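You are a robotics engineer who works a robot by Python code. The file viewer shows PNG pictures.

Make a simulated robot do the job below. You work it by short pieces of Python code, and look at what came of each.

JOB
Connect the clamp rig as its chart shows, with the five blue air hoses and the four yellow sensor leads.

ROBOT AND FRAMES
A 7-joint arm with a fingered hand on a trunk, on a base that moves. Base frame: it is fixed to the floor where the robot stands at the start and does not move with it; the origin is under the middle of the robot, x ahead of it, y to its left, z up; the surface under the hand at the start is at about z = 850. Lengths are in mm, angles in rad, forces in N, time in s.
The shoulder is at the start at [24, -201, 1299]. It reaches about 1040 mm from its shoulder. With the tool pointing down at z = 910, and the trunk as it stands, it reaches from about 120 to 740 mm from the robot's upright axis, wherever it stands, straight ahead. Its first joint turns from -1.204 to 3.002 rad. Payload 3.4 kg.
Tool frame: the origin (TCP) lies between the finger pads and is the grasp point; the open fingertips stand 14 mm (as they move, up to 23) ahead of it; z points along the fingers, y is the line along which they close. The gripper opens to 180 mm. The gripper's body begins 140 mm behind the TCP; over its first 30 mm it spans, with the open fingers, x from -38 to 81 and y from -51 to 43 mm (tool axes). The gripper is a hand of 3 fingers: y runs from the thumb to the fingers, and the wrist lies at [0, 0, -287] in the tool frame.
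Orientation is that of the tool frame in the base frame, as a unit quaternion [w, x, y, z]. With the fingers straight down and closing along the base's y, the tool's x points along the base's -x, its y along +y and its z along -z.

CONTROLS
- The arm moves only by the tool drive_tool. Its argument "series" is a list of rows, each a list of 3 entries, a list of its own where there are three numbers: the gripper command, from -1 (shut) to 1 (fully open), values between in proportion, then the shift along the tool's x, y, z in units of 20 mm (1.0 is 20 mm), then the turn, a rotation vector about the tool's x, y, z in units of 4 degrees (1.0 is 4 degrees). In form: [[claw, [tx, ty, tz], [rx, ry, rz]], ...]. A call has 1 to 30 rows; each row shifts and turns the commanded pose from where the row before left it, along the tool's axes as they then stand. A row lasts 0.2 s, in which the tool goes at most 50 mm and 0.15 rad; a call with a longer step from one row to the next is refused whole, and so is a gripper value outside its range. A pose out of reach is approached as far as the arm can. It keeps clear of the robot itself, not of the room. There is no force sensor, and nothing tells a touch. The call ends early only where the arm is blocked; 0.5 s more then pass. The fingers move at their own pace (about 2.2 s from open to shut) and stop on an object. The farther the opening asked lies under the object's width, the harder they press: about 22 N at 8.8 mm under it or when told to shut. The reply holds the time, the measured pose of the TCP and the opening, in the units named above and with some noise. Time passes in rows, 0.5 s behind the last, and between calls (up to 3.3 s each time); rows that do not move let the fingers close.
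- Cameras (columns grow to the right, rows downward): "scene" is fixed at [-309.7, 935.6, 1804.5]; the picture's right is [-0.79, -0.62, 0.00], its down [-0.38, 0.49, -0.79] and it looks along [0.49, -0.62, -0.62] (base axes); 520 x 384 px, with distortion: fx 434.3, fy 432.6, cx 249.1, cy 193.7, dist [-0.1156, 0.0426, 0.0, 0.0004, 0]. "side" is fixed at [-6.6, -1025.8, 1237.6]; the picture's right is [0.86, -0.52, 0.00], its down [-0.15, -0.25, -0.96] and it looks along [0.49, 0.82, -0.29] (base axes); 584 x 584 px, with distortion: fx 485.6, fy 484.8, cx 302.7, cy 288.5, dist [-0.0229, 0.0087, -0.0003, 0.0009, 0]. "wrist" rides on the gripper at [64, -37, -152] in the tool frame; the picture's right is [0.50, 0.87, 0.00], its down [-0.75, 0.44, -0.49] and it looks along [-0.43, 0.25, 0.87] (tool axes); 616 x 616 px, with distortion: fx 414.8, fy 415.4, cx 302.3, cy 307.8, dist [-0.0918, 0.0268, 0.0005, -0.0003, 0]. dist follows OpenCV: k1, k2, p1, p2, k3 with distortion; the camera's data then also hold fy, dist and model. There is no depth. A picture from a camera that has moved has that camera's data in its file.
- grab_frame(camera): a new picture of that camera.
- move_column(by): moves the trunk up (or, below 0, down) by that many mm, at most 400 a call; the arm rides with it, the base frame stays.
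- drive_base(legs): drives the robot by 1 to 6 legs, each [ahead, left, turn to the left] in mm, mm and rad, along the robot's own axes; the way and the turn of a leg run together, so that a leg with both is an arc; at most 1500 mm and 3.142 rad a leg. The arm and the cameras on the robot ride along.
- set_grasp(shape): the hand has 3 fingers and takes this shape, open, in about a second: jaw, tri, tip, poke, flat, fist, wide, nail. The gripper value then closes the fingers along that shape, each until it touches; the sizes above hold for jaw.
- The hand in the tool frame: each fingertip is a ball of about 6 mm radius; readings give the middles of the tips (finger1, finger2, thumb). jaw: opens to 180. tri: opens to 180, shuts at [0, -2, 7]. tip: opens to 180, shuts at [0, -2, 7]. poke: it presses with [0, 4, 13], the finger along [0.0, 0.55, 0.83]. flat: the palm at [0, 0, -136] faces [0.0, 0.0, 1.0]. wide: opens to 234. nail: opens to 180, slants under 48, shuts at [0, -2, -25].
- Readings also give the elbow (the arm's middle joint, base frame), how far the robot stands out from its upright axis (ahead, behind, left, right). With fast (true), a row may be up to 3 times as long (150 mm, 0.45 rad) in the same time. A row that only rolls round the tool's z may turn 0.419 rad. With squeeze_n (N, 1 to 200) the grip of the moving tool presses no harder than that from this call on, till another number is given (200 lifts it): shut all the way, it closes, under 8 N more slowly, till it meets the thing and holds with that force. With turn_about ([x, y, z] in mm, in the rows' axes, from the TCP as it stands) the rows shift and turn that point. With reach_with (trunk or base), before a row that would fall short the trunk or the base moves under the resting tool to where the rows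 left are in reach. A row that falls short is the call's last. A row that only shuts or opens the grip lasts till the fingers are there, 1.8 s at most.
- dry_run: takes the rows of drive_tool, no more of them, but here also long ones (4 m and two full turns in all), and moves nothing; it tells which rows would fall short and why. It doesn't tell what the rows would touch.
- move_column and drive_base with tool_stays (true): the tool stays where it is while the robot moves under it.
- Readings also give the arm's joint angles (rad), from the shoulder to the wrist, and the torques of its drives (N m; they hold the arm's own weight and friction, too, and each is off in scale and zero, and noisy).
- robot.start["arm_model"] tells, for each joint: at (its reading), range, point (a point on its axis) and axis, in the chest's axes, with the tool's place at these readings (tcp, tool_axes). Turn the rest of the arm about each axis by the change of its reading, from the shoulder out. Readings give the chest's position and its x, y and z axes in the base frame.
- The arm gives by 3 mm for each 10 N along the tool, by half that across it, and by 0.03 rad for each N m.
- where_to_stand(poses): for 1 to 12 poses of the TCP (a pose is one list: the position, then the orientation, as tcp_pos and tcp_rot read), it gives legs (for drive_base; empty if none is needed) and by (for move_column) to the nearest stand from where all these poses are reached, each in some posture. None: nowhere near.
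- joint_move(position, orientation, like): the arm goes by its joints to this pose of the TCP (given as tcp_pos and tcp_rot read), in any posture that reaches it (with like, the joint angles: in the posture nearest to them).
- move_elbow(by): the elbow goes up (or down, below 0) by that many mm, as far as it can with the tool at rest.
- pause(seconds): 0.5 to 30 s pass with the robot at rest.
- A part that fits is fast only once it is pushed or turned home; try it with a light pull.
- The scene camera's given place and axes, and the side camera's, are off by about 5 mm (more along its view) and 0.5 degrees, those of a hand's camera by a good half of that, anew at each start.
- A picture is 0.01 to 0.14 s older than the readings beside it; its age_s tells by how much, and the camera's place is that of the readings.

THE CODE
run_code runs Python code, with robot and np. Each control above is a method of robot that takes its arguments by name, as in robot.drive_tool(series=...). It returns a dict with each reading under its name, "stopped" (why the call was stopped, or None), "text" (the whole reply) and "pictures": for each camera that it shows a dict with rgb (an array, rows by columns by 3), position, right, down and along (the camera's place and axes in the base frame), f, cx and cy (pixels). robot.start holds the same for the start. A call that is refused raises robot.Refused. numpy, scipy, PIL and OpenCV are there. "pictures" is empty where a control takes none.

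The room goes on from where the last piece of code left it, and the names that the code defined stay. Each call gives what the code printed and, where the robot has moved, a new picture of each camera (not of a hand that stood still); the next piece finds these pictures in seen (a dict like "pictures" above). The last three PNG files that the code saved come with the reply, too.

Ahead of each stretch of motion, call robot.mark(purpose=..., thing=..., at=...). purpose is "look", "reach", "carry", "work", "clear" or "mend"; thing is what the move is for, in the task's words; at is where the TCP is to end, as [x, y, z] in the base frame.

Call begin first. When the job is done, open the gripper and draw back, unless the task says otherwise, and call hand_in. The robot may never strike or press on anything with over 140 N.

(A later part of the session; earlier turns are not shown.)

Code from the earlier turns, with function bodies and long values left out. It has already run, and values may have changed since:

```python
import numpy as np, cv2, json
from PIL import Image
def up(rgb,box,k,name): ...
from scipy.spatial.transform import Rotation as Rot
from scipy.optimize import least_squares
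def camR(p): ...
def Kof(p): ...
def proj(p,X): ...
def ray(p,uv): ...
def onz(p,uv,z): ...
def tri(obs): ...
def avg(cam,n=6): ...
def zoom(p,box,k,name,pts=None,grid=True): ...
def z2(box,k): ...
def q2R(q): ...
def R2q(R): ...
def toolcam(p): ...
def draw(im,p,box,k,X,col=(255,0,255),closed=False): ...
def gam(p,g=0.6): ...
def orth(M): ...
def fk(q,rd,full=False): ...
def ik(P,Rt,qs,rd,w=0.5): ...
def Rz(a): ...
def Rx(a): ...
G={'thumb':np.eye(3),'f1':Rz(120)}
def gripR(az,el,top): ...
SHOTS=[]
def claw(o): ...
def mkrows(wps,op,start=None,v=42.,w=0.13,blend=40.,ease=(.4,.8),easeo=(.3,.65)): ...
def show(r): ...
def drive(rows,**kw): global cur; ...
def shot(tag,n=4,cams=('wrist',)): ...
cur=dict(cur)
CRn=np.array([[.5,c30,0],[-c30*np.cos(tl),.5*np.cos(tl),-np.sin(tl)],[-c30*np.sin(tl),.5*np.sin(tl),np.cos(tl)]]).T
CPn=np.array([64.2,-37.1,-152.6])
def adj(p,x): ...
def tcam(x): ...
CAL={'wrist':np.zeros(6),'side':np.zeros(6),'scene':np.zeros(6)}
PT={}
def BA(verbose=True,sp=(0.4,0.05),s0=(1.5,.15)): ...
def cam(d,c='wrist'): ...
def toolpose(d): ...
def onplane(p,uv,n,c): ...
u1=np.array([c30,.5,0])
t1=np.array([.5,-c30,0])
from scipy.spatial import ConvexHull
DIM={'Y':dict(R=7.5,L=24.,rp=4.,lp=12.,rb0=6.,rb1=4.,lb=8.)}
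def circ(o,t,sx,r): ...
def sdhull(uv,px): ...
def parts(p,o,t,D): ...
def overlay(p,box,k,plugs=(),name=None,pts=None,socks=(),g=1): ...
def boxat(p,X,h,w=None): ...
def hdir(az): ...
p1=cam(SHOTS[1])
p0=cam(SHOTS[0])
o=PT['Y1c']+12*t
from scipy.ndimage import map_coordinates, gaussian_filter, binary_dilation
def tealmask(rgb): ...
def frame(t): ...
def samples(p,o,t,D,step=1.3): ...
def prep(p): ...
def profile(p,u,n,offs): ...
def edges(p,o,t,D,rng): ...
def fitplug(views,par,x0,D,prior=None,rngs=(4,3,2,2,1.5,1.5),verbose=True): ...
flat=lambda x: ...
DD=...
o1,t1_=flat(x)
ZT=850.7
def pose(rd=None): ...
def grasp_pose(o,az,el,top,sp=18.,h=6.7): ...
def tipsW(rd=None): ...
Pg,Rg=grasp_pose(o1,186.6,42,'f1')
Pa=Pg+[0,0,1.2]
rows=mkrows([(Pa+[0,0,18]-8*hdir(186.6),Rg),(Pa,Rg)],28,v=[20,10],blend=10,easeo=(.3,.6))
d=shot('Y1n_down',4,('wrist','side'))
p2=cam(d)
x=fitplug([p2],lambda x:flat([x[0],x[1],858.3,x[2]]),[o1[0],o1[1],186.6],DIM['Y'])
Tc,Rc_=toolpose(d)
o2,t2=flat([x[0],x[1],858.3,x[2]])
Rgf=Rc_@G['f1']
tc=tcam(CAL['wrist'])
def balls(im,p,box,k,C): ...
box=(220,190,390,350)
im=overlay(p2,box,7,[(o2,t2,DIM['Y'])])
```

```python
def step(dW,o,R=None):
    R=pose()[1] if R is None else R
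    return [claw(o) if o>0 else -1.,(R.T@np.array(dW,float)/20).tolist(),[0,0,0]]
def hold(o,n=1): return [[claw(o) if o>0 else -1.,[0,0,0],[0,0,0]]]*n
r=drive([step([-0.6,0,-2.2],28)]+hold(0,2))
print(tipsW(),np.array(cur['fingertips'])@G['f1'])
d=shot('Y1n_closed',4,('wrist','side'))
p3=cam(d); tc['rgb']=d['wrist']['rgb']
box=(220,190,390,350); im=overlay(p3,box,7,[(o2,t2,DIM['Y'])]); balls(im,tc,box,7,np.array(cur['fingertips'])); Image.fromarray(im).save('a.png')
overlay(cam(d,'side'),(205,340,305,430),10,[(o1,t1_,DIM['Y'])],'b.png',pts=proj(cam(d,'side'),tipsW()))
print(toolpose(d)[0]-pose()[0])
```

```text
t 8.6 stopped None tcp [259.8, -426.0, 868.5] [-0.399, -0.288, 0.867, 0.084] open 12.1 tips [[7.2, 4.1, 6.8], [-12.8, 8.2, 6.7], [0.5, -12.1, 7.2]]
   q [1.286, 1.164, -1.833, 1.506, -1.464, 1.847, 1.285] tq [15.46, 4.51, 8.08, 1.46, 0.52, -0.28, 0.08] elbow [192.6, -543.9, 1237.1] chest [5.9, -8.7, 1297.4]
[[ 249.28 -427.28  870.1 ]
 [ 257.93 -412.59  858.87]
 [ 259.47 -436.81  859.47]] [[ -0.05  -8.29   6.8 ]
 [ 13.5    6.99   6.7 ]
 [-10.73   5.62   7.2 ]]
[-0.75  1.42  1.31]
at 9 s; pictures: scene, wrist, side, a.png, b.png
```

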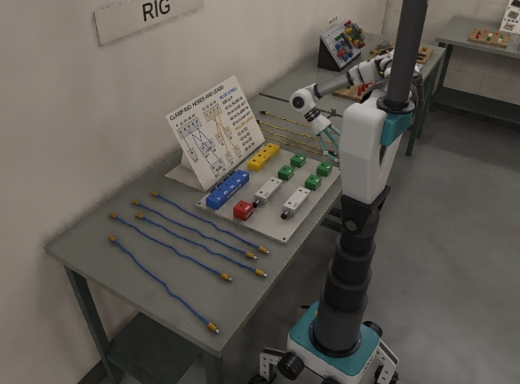

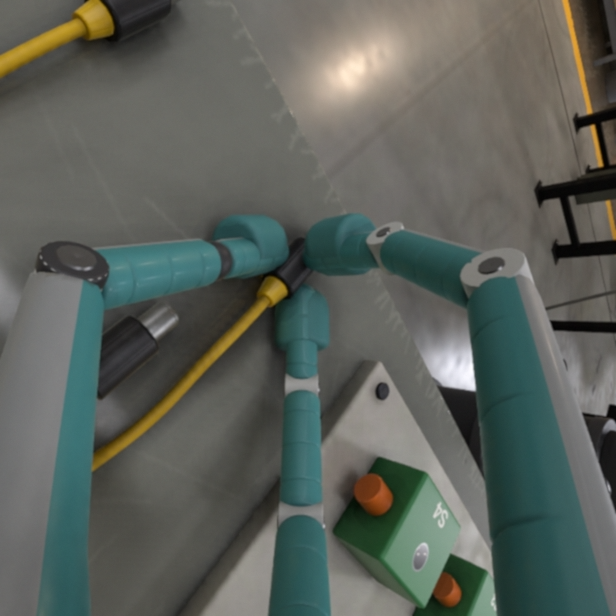

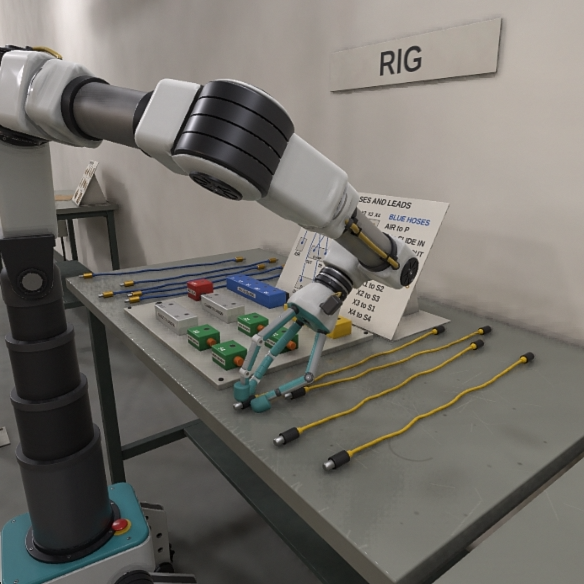

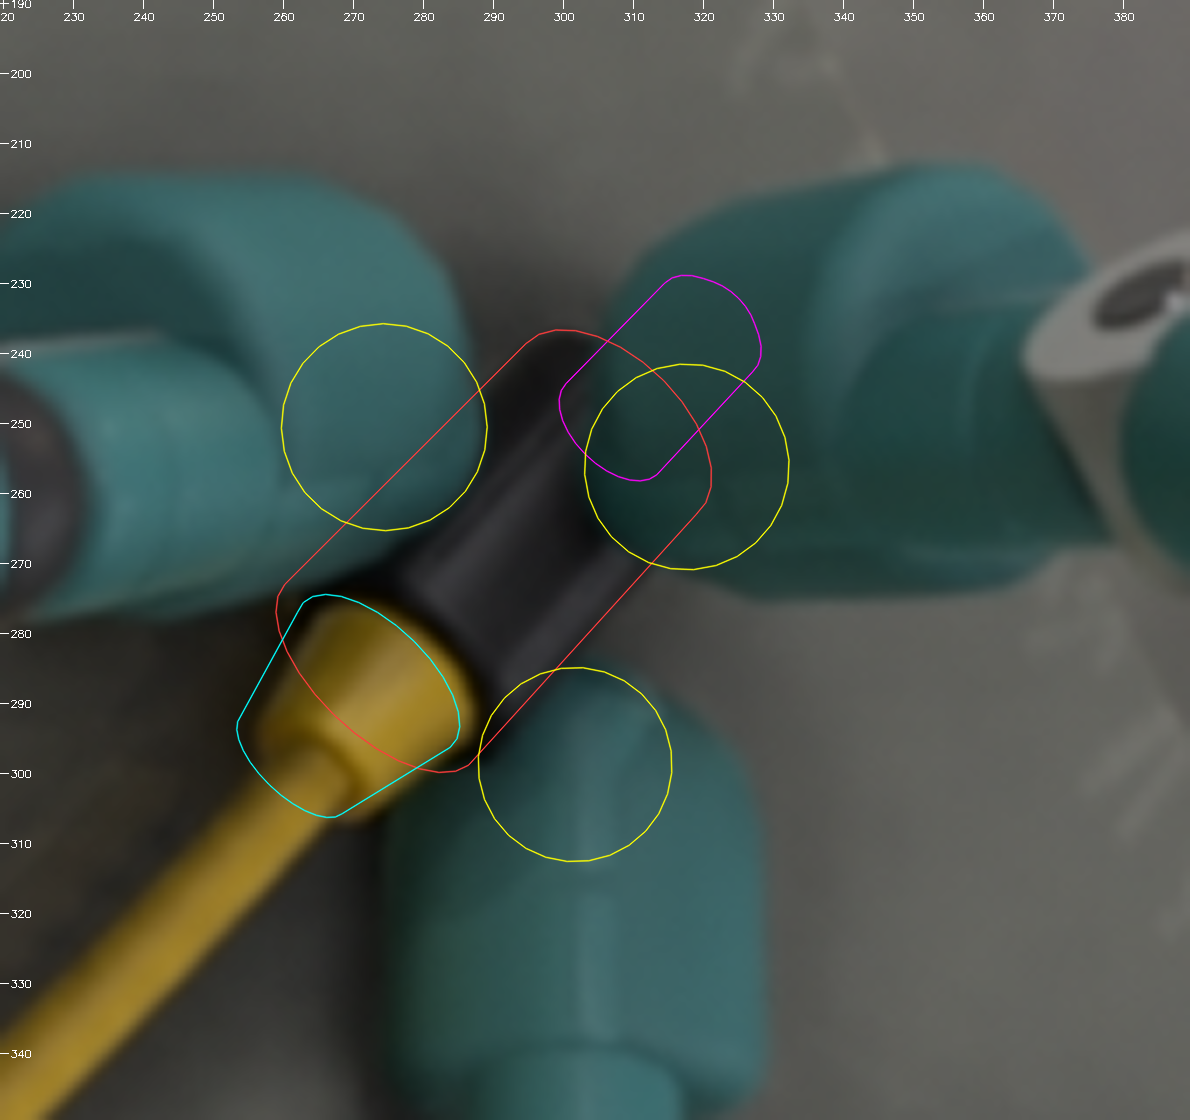

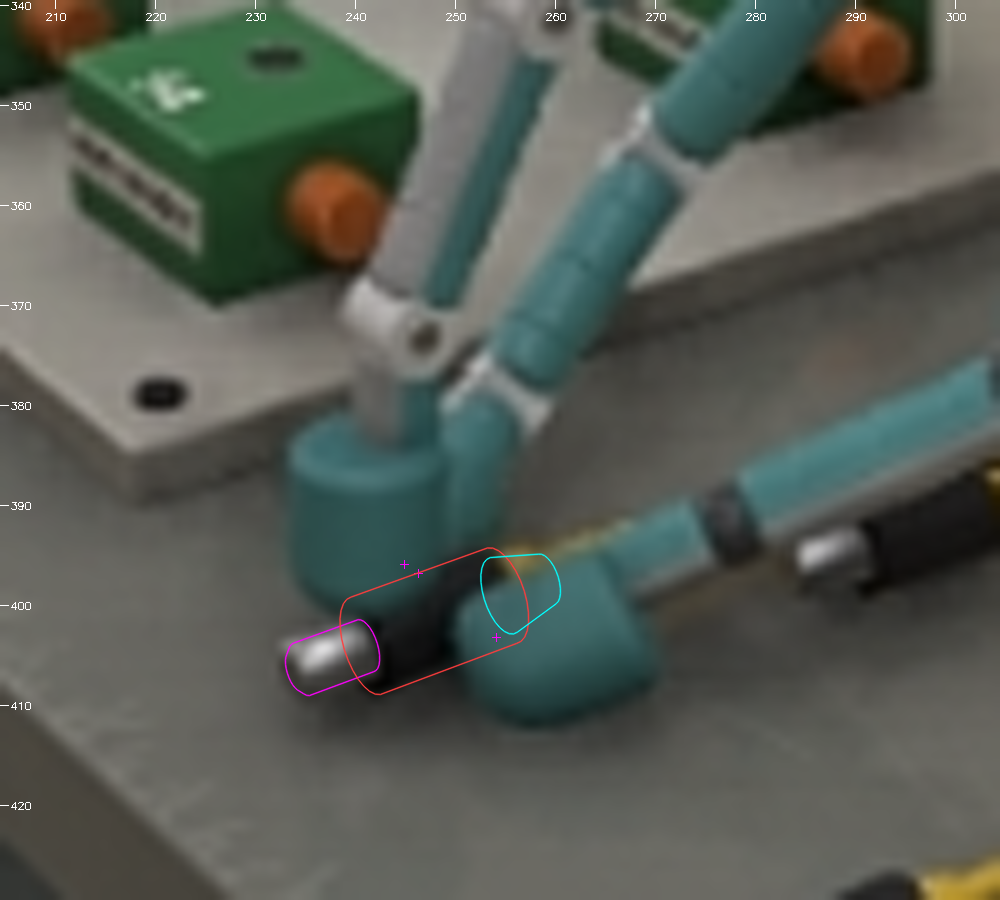

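```python
robot.mark(purpose="carry",thing="first yellow sensor lead, near plug to socket S4",at=[288,-293,912])
T,R=pose()
rows=mkrows([(T+[-10,-1,50],R)],0,v=18,ease=(.25,.6)); 
r=drive(rows); print(np.array(cur['fingertips'])@G['f1'])
d=shot('Y1n_lift',4,('wrist','side','scene')); print(toolpose(d)[0]-pose()[0])
tc['rgb']=d['wrist']['rgb']
box=(220,190,390,350); im=zoom(d['wrist'],box,7,None); balls(im,tc,box,7,np.array(cur['fingertips'])); Image.fromarray(im).save('a.png')
ps=cam(d,'side'); overlay(ps,boxat(ps,pose()[0],45,55),10,[],'b.png',pts=proj(ps,tipsW()))
```

```text
t 10.5 stopped None tcp [250.5, -425.4, 918.1] [-0.398, -0.288, 0.867, 0.085] open 0.1 tips [[2.0, 3.1, 6.6], [-6.4, 1.7, 6.8], [0.3, -4.3, 6.5]]
   q [1.347, 1.241, -1.792, 1.614, -1.449, 1.936, 1.328] tq [14.44, 4.07, 8.57, 1.71, 0.82, 0.62, 0.07] elbow [174.3, -556.8, 1254.7] chest [6.0, -8.9, 1297.4]
[[ 1.68 -3.28  6.6 ]
 [ 4.67  4.69  6.8 ]
 [-3.87  1.89  6.5 ]]
NOTE turn mismatch 0.005183994453154014
[-0.18 -0.95 -0.62]
NOTE turn mismatch 0.005183994453154014
NOTE turn mismatch 0.005183994453154014
at 10 s; pictures: scene, wrist, side, a.png, b.png
```

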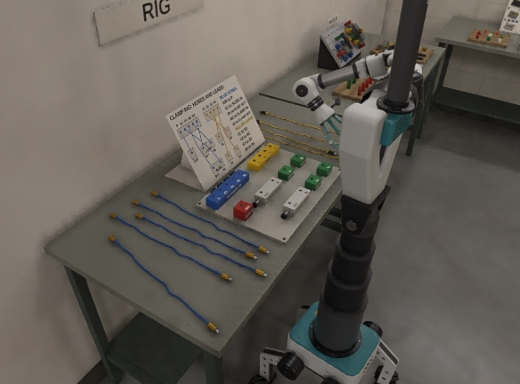

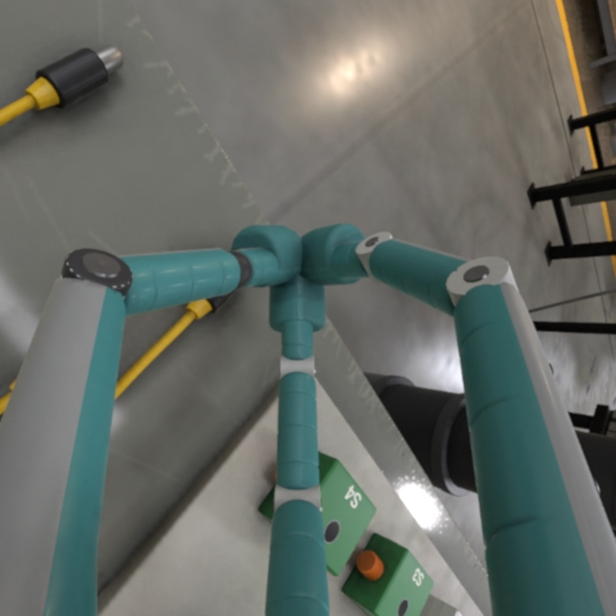

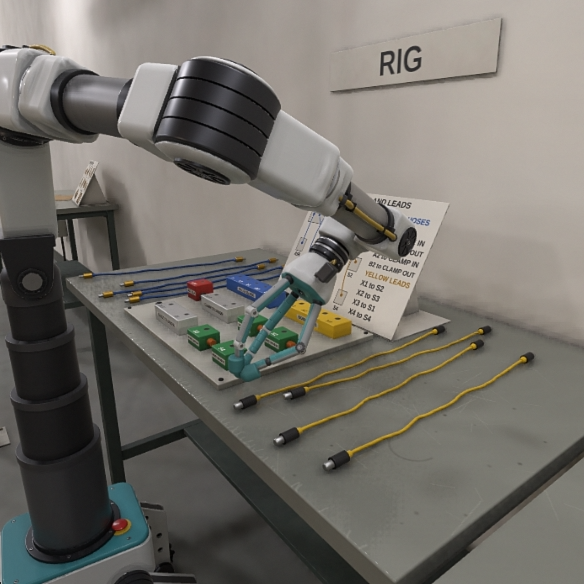

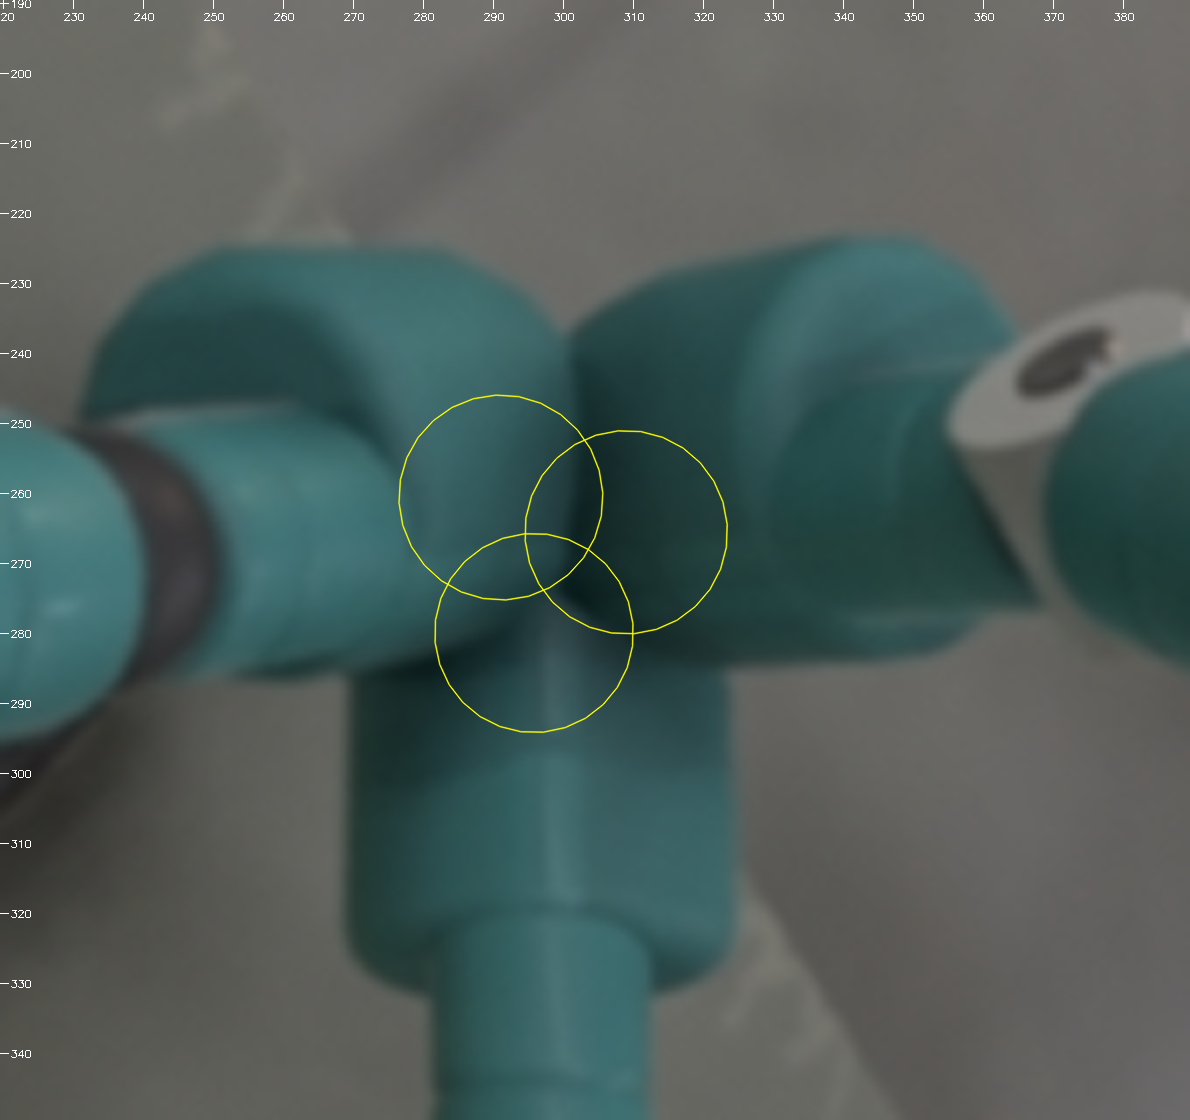

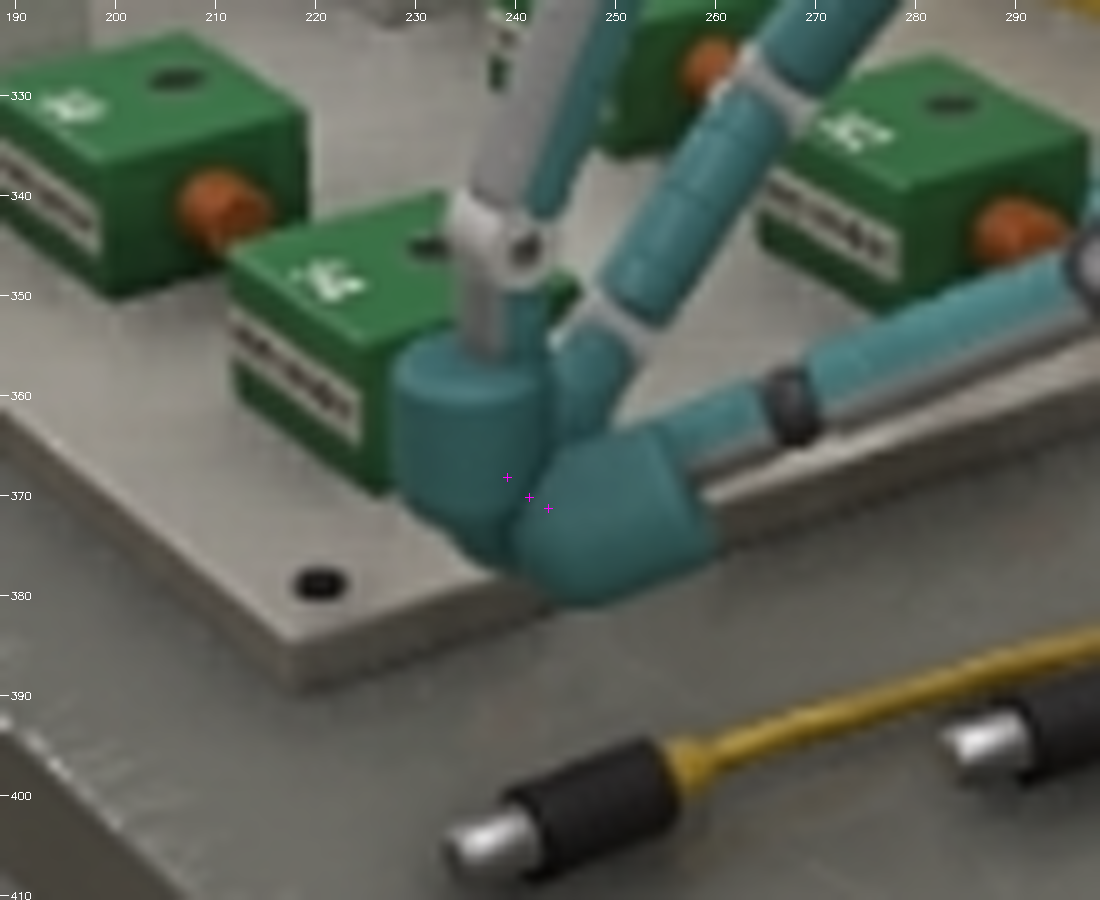

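```python
def findsock(p,X,rad=5.0,rng=8,free_r=True):
    "centre of a socket disc near the projection of X; returns uv, strength, share of the rim seen, radius"
    prep(p); th=np.linspace(0,2*np.pi,48,endpoint=False); X=np.array(X,float)
    c=proj(p,X)[0]; H,W=p['_t'].shape
    if (X-p['position'])@p['along']<50 or not(6<c[0]<W-7 and 6<c[1]<H-7): return None
    E=proj(p,X+np.c_[np.cos(th),np.sin(th),0*th])-c
    tg=np.roll(E,-1,0)-np.roll(E,1,0); n=np.c_[tg[:,1],-tg[:,0]]; n/=np.linalg.norm(n,axis=1,keepdims=True); n*=np.sign((n*E).sum(1))[:,None]
    g=np.arange(-rng,rng+.1,1.); OF=np.stack(np.meshgrid(g,g),-1).reshape(-1,2)
    U=(c+OF[:,None,:]+rad*E[None]).reshape(-1,2); pr=profile(p,U,np.tile(n,(len(OF),1)),np.array([-1.,1.]))
    dv=(pr[:,1]-pr[:,0]).reshape(len(OF),48,3); sc_=np.linalg.norm(np.clip(dv,-40,40).mean(1),axis=1); c2=c+OF[np.argmax(sc_)]; r=rad
    for it in range(3):
        u=c2+r*E; offs=np.arange(-2.5,2.6,.25); pr=profile(p,u,n,offs); dv=pr[:,4:]-pr[:,:-4]; m=dv[:,6:11].mean((0,1)); m/=np.linalg.norm(m)+1e-9; gg=dv@m; oo=offs[2:-2]
        gm=gg.max(1); wg=np.clip(gg-.5*gm[:,None],0,None); e=(wg*oo).sum(1)/(wg.sum(1)+1e-9)
        ui=np.clip(np.round(u).astype(int),0,[W-1,H-1]); ok=(gm>.45*np.percentile(gm,75))&~p['_t'][ui[:,1],ui[:,0]]
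        if ok.sum()<14: return None
        J=np.c_[n,(E*n).sum(1)][ok]; w=np.ones(ok.sum())
        for _ in range(4):
            lam=.01 if ok.mean()>.7 else 30
            dx=np.linalg.solve((J*w[:,None]).T@J+np.diag([1e-3,1e-3,lam]),(J*w[:,None]).T@e[ok]); w=1/(1+((e[ok]-J@dx)/.4)**2)
        c2=c2+dx[:2]; r+=dx[2]
    return c2,float(np.median(gm[ok])),float(ok.mean()),r,float(np.median(np.abs(e[ok]-J@dx)))
PT['A1']=PT['P']+(PT['B2']-PT['P'])*.25; PT['B1']=PT['P']+(PT['B2']-PT['P'])*.5
SOCK=['X1','X2','X3','X4','S1','S2','S3','S4','CIN','COUT','SIN','SOUT','AIR','P','A1','B1','A2','B2']
def tcpcam(d):
    T,R=pose(d['rd']); q=dict(d['wrist']); q['position']=T+R@CPn; q['right'],q['down'],q['along']=(R@CRn).T; return adj(q,CAL['wrist'])
for i,dd in enumerate(SHOTS):
    p=cam(dd); pt=tcpcam(dd)
    for k in SOCK:
        f=findsock(p,PT[k])
        if f and f[1]>8 and f[2]>.6: print(i,k,f[0],'by cam',f[0]-proj(p,PT[k])[0],'by tcp',f[0]-proj(pt,PT[k])[0],np.round(f[1:],2))
d=SHOTS[2]; tc=tcam(CAL['wrist'])
for nm,uv,off in [('DIP28',(412.3,218),6.5),('PIP28',(527.5,254),8.),('DIP4',(383.5,236),6.5),('PIP4',(491,265),8.)]:
    X=onplane(tc,np.array(uv),t1,off); print(nm,X@u1,X[2])
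for el in (28,32,36):
  for dz in (0,130):
    rd=dict(cur); rd['chest position']=np.array(cur['chest position'])+[0,0,dz]
    for nm,o_,az in [('Y1n',o1,186.6),('Y4n',np.array([280,-612,858]),188)]:
        Pg,Rg=grasp_pose(o_,az,el,'f1'); qq,e=ik(Pg,Rg,cur['joint angles'],rd); print(el,dz,nm,qq,round(e,1),fk(qq,rd,True)[2][3])
```

```text
0 X1 [503.53 500.73] by cam [0.31 0.82] by tcp [-1.01 -1.8 ] [54.92  1.    4.66  0.07]
0 X2 [477.99 493.45] by cam [0.28 0.9 ] by tcp [-0.94 -1.6 ] [57.97  1.    4.6   0.04]
0 X3 [451.26 485.9 ] by cam [0.13 0.88] by tcp [-0.98 -1.51] [54.62  1.    4.71  0.09]
0 X4 [423.32 477.9 ] by cam [0.14 0.9 ] by tcp [-0.86 -1.35] [56.21  1.    4.59  0.05]
0 S2 [495.48 406.37] by cam [0.18 0.7 ] by tcp [-1.55 -1.52] [36.2   1.    4.46  0.03]
0 S4 [566.05 323.52] by cam [0.35 0.46] by tcp [-2.19 -1.57] [43.56  1.    4.61  0.06]
1 S3 [432.72 516.24] by cam [-0.19  0.03] by tcp [ 0.11 -0.59] [40.1   1.    6.47  0.12]
1 S4 [375.28 434.12] by cam [-0.23 -0.25] by tcp [-0.15 -0.68] [25.46  1.    4.94  0.08]
1 SIN [474.21 571.63] by cam [-0.07 -0.07] by tcp [ 0.38 -0.84] [47.92  1.    4.29  0.09]
1 SOUT [507.53 615.39] by cam [7.82 7.22] by tcp [8.36 6.37] [55.03  0.81  4.05  0.24]
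2 S4 [418.72 550.56] by cam [ 2.46 -3.3 ] by tcp [-1.13 -4.32] [27.39  0.6   5.21  0.68]
3 S4 [419.78 557.39] by cam [1.79 0.55] by tcp [-2.66 -1.  ] [15.51  0.79  4.94  0.14]
4 S4 [331.36 531.3 ] by cam [-1.66 -1.33] by tcp [-0.62  0.91] [36.24  0.77  5.09  0.05]
DIP28 45.72268305900704 -19.82749299667205
PIP28 59.71324344361092 -70.49992312811098
DIP4 35.027234616342994 -22.10526420412168
PIP4 52.59662801928502 -68.18865940801908
28 0 Y1n [ 1.24  0.99 -1.9   1.23 -1.4   2.    1.18] 0.0 [ 245.06 -505.79 1208.18]
28 0 Y4n [ 1.25  0.9  -1.97  0.59 -1.62  2.    0.54] 0.0 [ 267.73 -485.16 1199.4 ]
28 130 Y1n [ 1.    0.77 -1.87  0.84 -1.45  1.85  1.01] 0.0 [ 269.21 -446.39 1256.16]
28 130 Y4n [ 0.89  0.62 -0.6   0.12 -2.85  1.87  0.34] 20.8 [ 290.61 -409.87 1240.41]
32 0 Y1n [ 1.23  1.04 -1.85  1.31 -1.43  1.97  1.21] 0.0 [ 230.06 -517.6  1213.68]
32 0 Y4n [ 1.27  0.98 -1.93  0.71 -1.63  1.96  0.6 ] 0.0 [ 249.78 -503.78 1213.21]
32 130 Y1n [ 1.02  0.83 -1.86  0.95 -1.45  1.79  1.06] 0.0 [ 259.06 -464.98 1270.13]
32 130 Y4n [ 0.97  0.61 -2.56  0.04 -0.91  1.77  0.33] 9.9 [ 275.35 -408.5  1219.09]
36 0 Y1n [ 1.25  1.09 -1.83  1.38 -1.44  1.92  1.24] 0.0 [ 216.88 -527.95 1222.61]
36 0 Y4n [ 1.3   1.05 -1.9   0.81 -1.62  1.92  0.65] 0.0 [ 231.88 -519.29 1225.31]
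36 130 Y1n [ 1.04  0.89 -1.85  1.05 -1.47  1.73  1.1 ] 0.0 [ 247.96 -481.48 1283.05]
36 130 Y4n [ 0.98  0.69 -1.89  0.16 -1.53  1.75  0.39] 0.0 [ 279.68 -422.75 1240.01]
at 10 s; pictures: none, as the robot has not moved
```

```python
def blendcam(d):
    "wrist camera from the mean of the TCP reading and the camera's own data"
    T,R=pose(d['rd']); Tc,Rc_=toolpose(d); Tm=(T+Tc)/2; Rm=orth(R*.4+Rc_*.6)
    q=dict(d['wrist']); q['position']=Tm+Rm@CPn; q['right'],q['down'],q['along']=(Rm@CRn).T; d['T'],d['R']=Tm,Rm; return adj(q,CAL['wrist'])
def pose(rd=None):
    if rd is not None: return np.array(rd['tcp_pos'],float),q2R(rd['tcp_rot'])
    Tc,Rc_=toolpose({'wrist':robot.grab_frame(camera='wrist')['pictures']['wrist']}); T,R=pose(cur)
    return (T+Tc)/2,orth(R*.4+Rc_*.6)
d=SHOTS[-1]; pw=blendcam(d); ps=cam(d,'side')
print(fitplug([cam(SHOTS[0],'side')],lambda x:flat([x[0],x[1],858.3,x[2]]),[o1[0],o1[1],186.6],DIM['Y'],rngs=(2,1.5,1.5)))
x=fitplug([pw,ps],lambda x:flat([x[0],x[1],858.3,x[2]]),[o1[0],o1[1]+1,186.6],DIM['Y'],rngs=(3,2,2,1.5,1.5))
o1,t1_=flat([x[0],x[1],858.3,x[2]]); az1=x[2]
Image.fromarray(np.hstack([overlay(pw,boxat(pw,o1-12*t1_,40),8,[(o1,t1_,DIM['Y'])]),overlay(ps,boxat(ps,o1-12*t1_,20),16,[(o1,t1_,DIM['Y'])])])).save('a.png')
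def grasp_pose(o,az,el,top,sp=17.,h=6.):
    Rt=gripR(az,el,top); Rgf=Rt@G[top]; pin=np.r_[(o-sp*hdir(az))[:2],ZT+h]
    return pin-Rgf@[0,7.2,6.9],Rt
Pg,Rg=grasp_pose(o1,az1,32,'f1'); Pa=Pg+[0,0,1.5]; print(Pg)
rows=mkrows([(Pa+[0,0,20]-4*hdir(az1),Rg),(Pa,Rg)],28,v=[20,10],blend=10,easeo=(.3,.6))
print(len(rows),robot.dry_run(series=rows+[step([0,0,-4],28,Rg)])['text'])
```

```text
fit [ 241.51 -427.73  187.39] n [51] med 0.12 sd [0.49 0.69 2.94]
[ 241.51 -427.73  187.39]
fit [ 243.09 -427.13  188.91] n [43, 52] med 0.13 sd [0.19 0.36 0.96]
[ 261.89 -424.18  866.46]
6 every row is in reach
fingertips at the last pose, as now bent (base frame): [[254.0, -425.0, 863.0], [257.0, -421.0, 857.0], [258.0, -430.0, 859.0]]
at 10 s; pictures: scene, wrist, side, a.png
```

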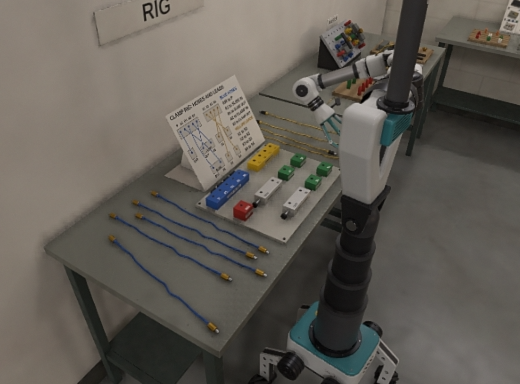

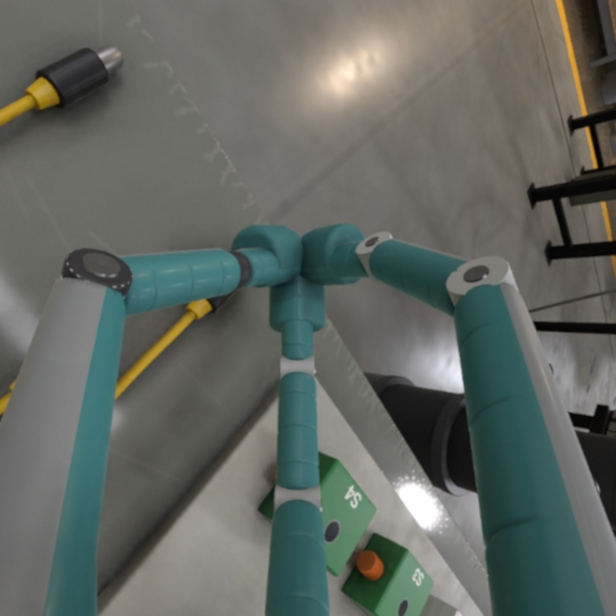

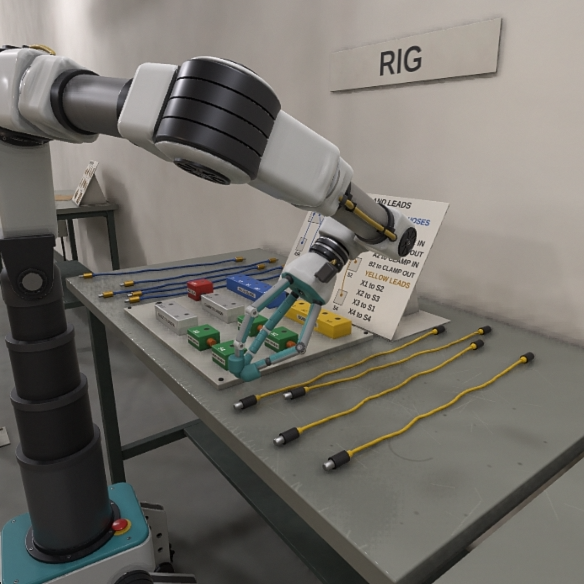

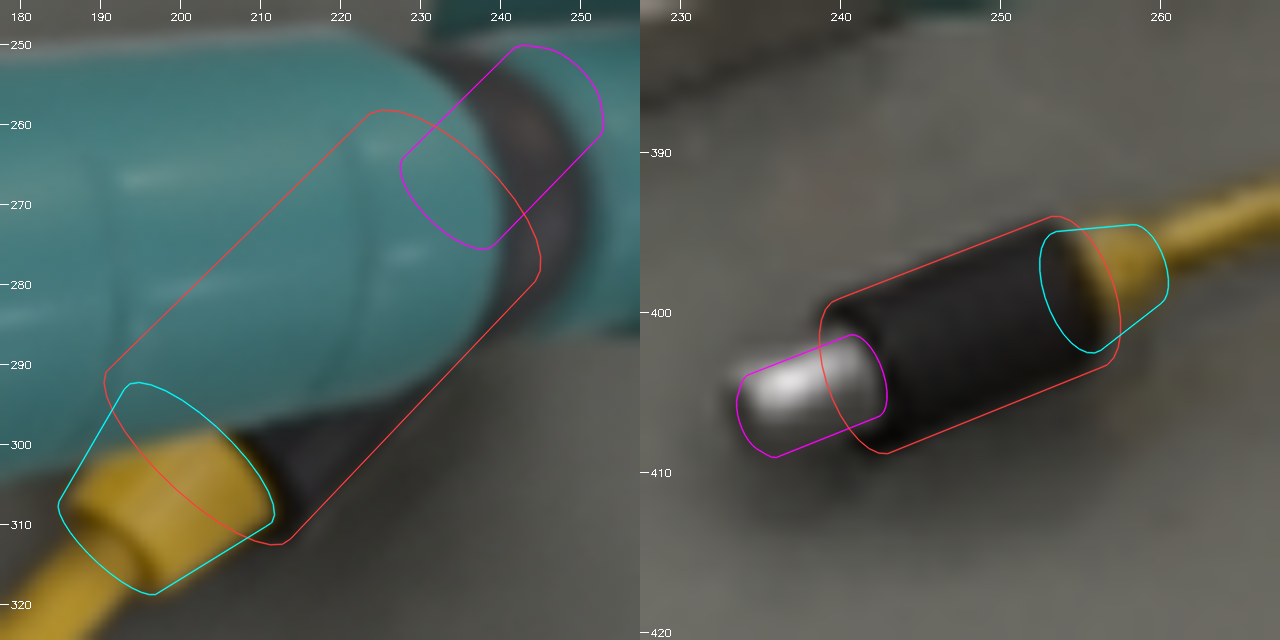

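```python
robot.mark(purpose="mend",thing="near plug of the first yellow sensor lead",at=Pg.tolist())
r=drive(rows+[step([0,0,-1.2],21,Rg),step([0,0,-1.2],14,Rg),step([0,0,-.6],6,Rg)]+hold(6,1))
print('aim',Pa-[0,0,3],pose()[0],tipsW(),np.array(cur['fingertips'])@G['f1'])
d=shot('Y1n_closed2',4,('wrist','side'))
p3=blendcam(d); tc['rgb']=d['wrist']['rgb']
box=(220,190,390,350); im=overlay(p3,box,7,[(o1,t1_,DIM['Y'])]); balls(im,tc,box,7,np.array(cur['fingertips'])); Image.fromarray(im).save('a.png')
overlay(cam(d,'side'),(205,340,305,430),10,[(o1,t1_,DIM['Y'])],'b.png',pts=proj(cam(d,'side'),tipsW()))
print(toolpose(d)[0]-pose(cur)[0])
```

```text
t 13.1 stopped None tcp [260.8, -425.1, 866.3] [-0.48, -0.291, 0.823, 0.085] open 17.5 tips [[5.9, 3.9, 4.3], [-8.3, 9.2, 6.6], [-0.6, -10.7, 5.3]]
   q [1.349, 1.014, -2.025, 1.349, -1.382, 1.911, 1.218] tq [16.72, 2.91, 7.64, 0.78, 0.4, -0.88, 0.11] elbow [239.7, -515.6, 1229.8] chest [7.1, -6.2, 1297.4]
aim [ 261.89 -424.18  864.96] [ 260.6  -425.63  866.16] [[ 253.25 -426.36  869.9 ]
 [ 254.47 -414.38  860.41]
 [ 260.63 -434.76  858.44]] [[ 0.43 -7.06  4.3 ]
 [12.12  2.59  6.6 ]
 [-8.97  5.87  5.3 ]]
[-0.4  -1.06 -0.29]
at 13 s; pictures: scene, wrist, side, a.png, b.png
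```

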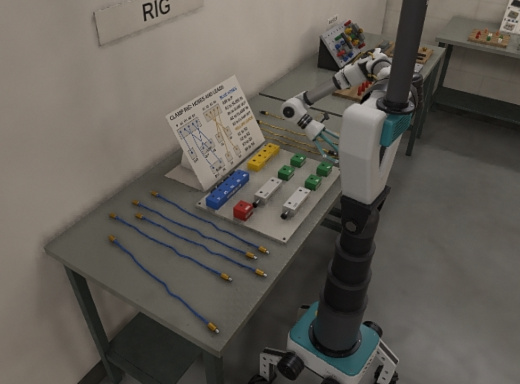

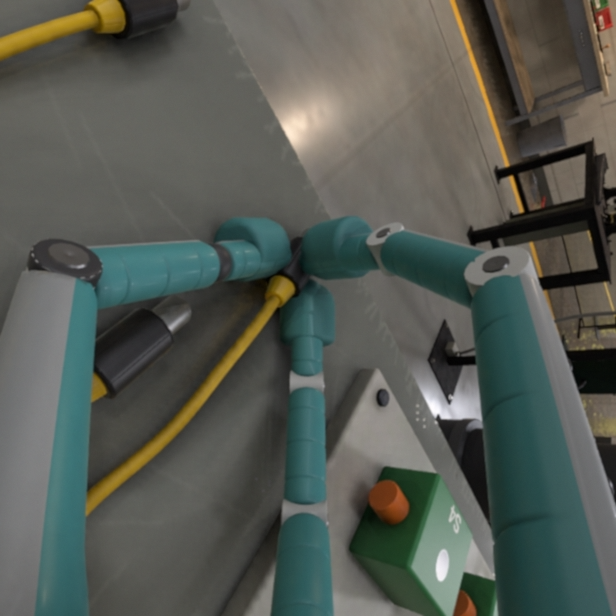

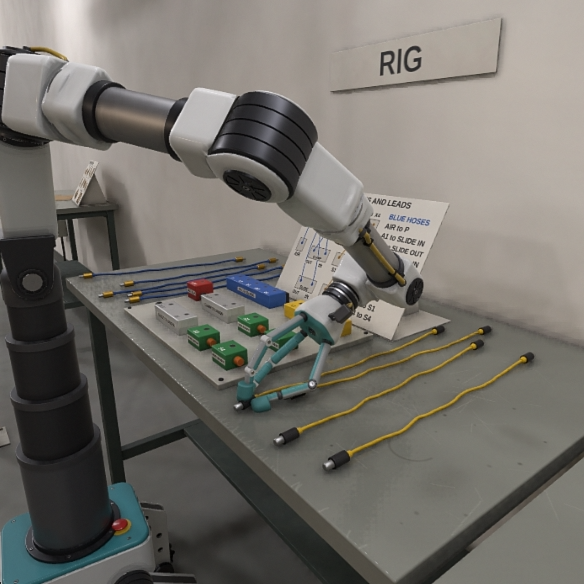

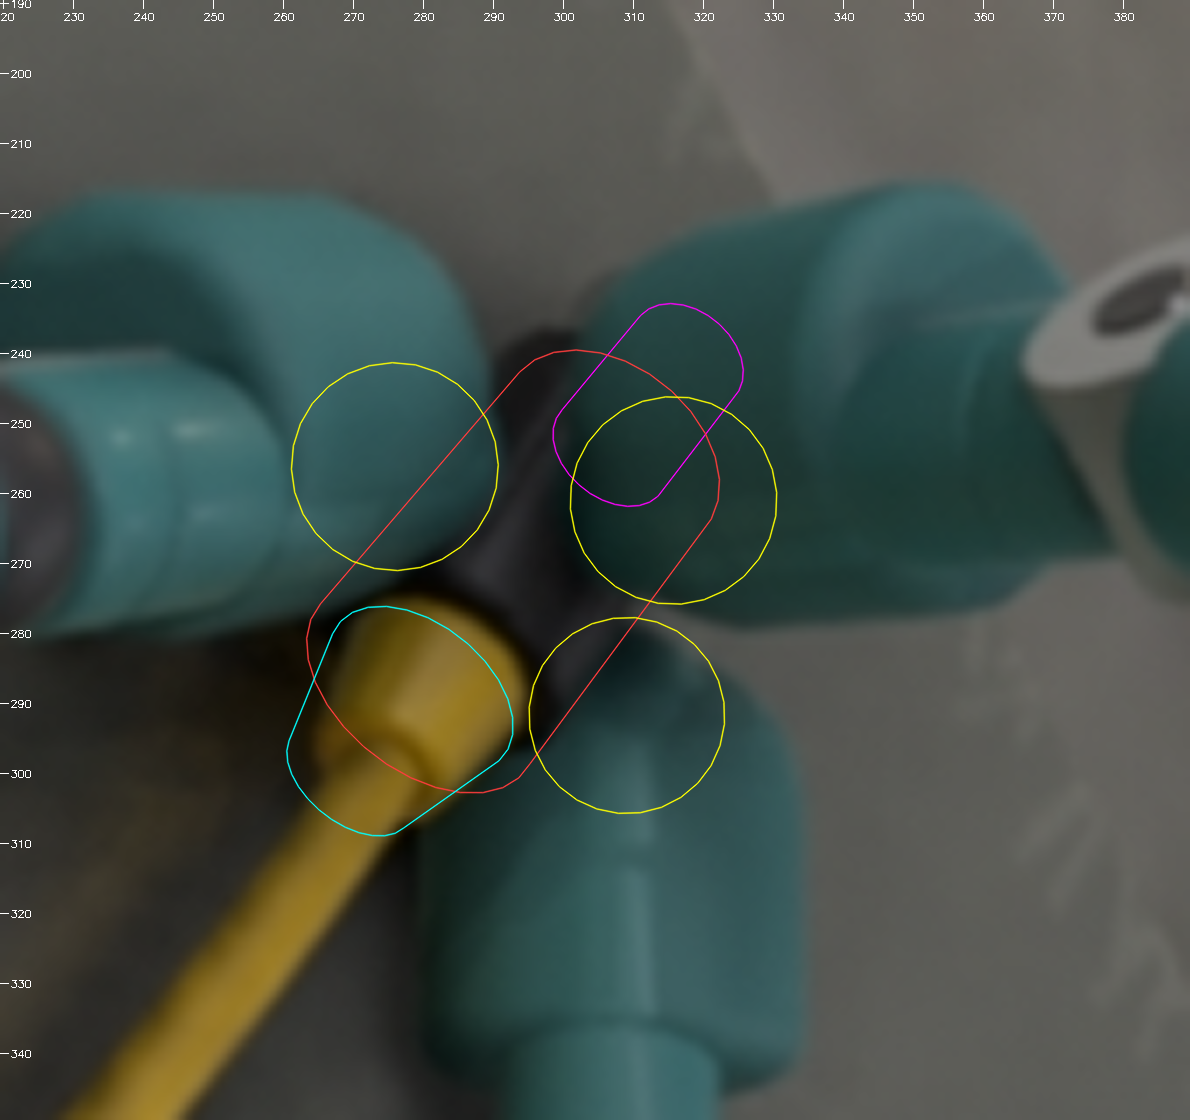

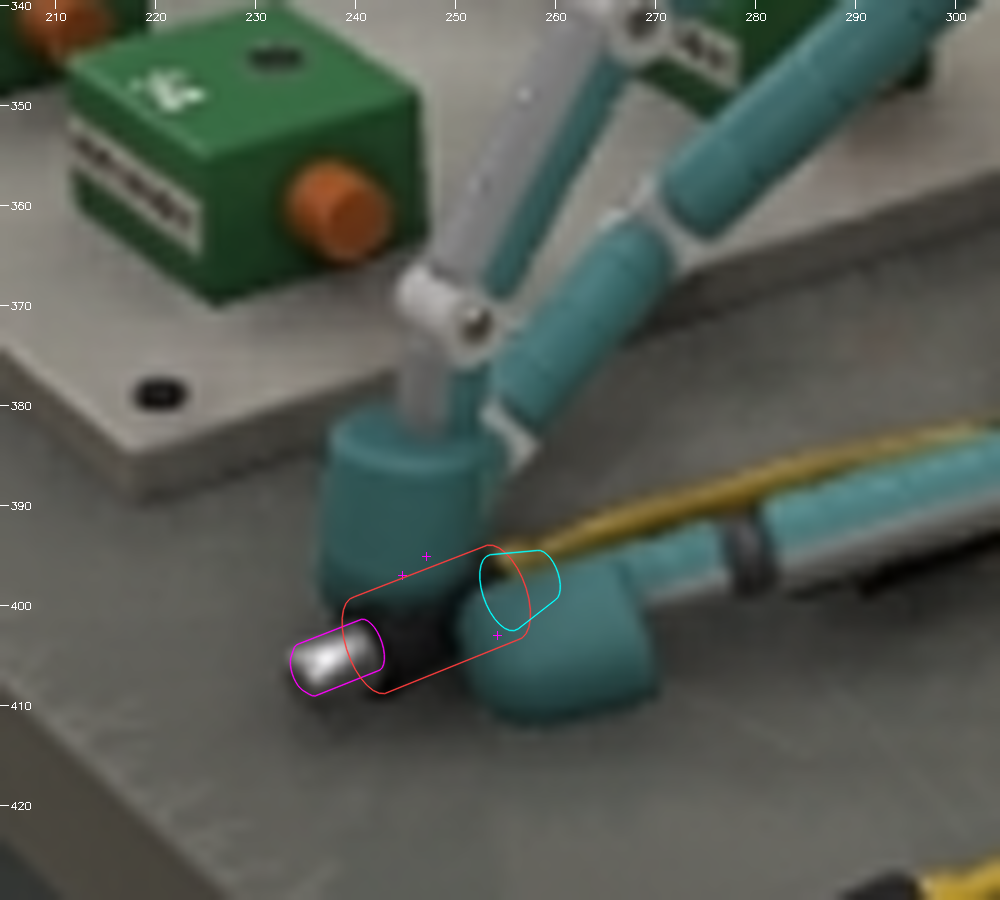

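```python
def dir3(az,el): return np.array([np.cos(np.radians(az))*np.cos(np.radians(el)),np.sin(np.radians(az))*np.cos(np.radians(el)),-np.sin(np.radians(el))])
free=lambda x:(np.array(x[:3]),dir3(x[3],x[4]))
def rel(o,t,C):
    "each fingertip: place along the plug, side, up, distance from the axis"
    for c in C:
        v=c-o; sx=v@t; w=v-sx*t; up_=C[0]-C[1:].mean(0); up_-=(up_@t)*t; up_/=np.linalg.norm(up_); print('   s %.1f side %.1f up %.1f dist %.1f'%(sx,w@np.cross(up_,t),w@up_,np.linalg.norm(w)))
ps=cam(d,'side')
x=fitplug([p3,ps],free,[243,-427.5,858.3,190,8],DIM['Y'],rngs=(3,3,2,2,1.5,1.5))
o,t=free(x); C=d['T']+np.array(cur['fingertips'])@d['R'].T; rel(o,t,C)
for c in C: print(c-o)
Image.fromarray(np.hstack([overlay(p3,boxat(p3,o-12*t,50),7,[(o,t,DIM['Y'])],g=.6),overlay(ps,boxat(ps,o-12*t,25),14,[(o,t,DIM['Y'])],g=.6)])).save('a.png')
```

```text
fit [ 241.38 -428.64  857.79  192.99    0.77] n [57, 22] med 0.17 sd [0.6  0.25 0.56 0.64 1.53]
   s -12.2 side -0.4 up 11.9 dist 12.0
   s -16.0 side -11.1 up 1.6 dist 11.2
   s -17.4 side 10.2 up 1.2 dist 10.3
[11.88  2.29 12.11]
[13.09 14.26  2.61]
[19.25 -6.11  0.64]
at 13 s; pictures: a.png
```

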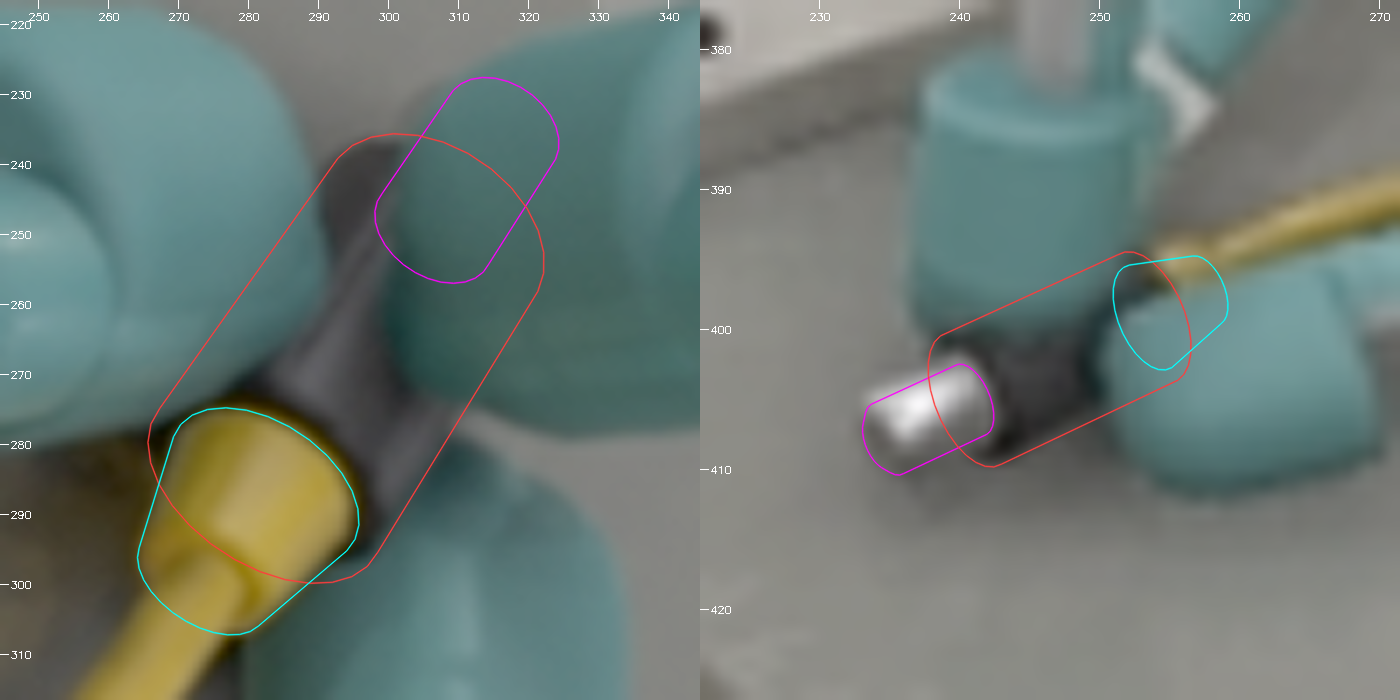

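```python
robot.mark(purpose="carry",thing="first yellow sensor lead, near plug to socket S4",at=[288,-293,912])
T,R=pose()
r=drive(mkrows([(T+[-3,0,25],R)],6,v=10,ease=(.4,.7),easeo=(.6,))); print(np.array(cur['fingertips'])@G['f1'])
d=shot('Y1n_lift2',4,('wrist','side','scene')); print(toolpose(d)[0]-pose(cur)[0])
tc['rgb']=d['wrist']['rgb']
box=(220,190,390,350); im=zoom(gam(d['wrist']),box,7,None); balls(im,tc,box,7,np.array(cur['fingertips'])); Image.fromarray(im).save('a.png')
ps=cam(d,'side'); overlay(ps,boxat(ps,pose()[0],45,55),10,[],'b.png',pts=proj(ps,tipsW()),g=.7)
```

```text
t 14.6 stopped None tcp [257.4, -425.5, 889.2] [-0.477, -0.293, 0.824, 0.086] open 5.1 tips [[6.5, 4.8, 7.3], [-6.9, 3.7, 6.7], [0.3, -9.0, 7.7]]
   q [1.386, 1.052, -2.011, 1.407, -1.382, 1.946, 1.243] tq [16.89, 3.66, 7.59, 1.01, 0.71, 0.68, 0.14] elbow [231.1, -518.8, 1242.4] chest [7.6, -6.5, 1297.3]
[[ 0.91 -8.03  7.3 ]
 [ 6.65  4.13  6.7 ]
 [-7.94  4.24  7.7 ]]
[ 0.55  0.06 -0.6 ]
at 15 s; pictures: scene, wrist, side, a.png, b.png
```

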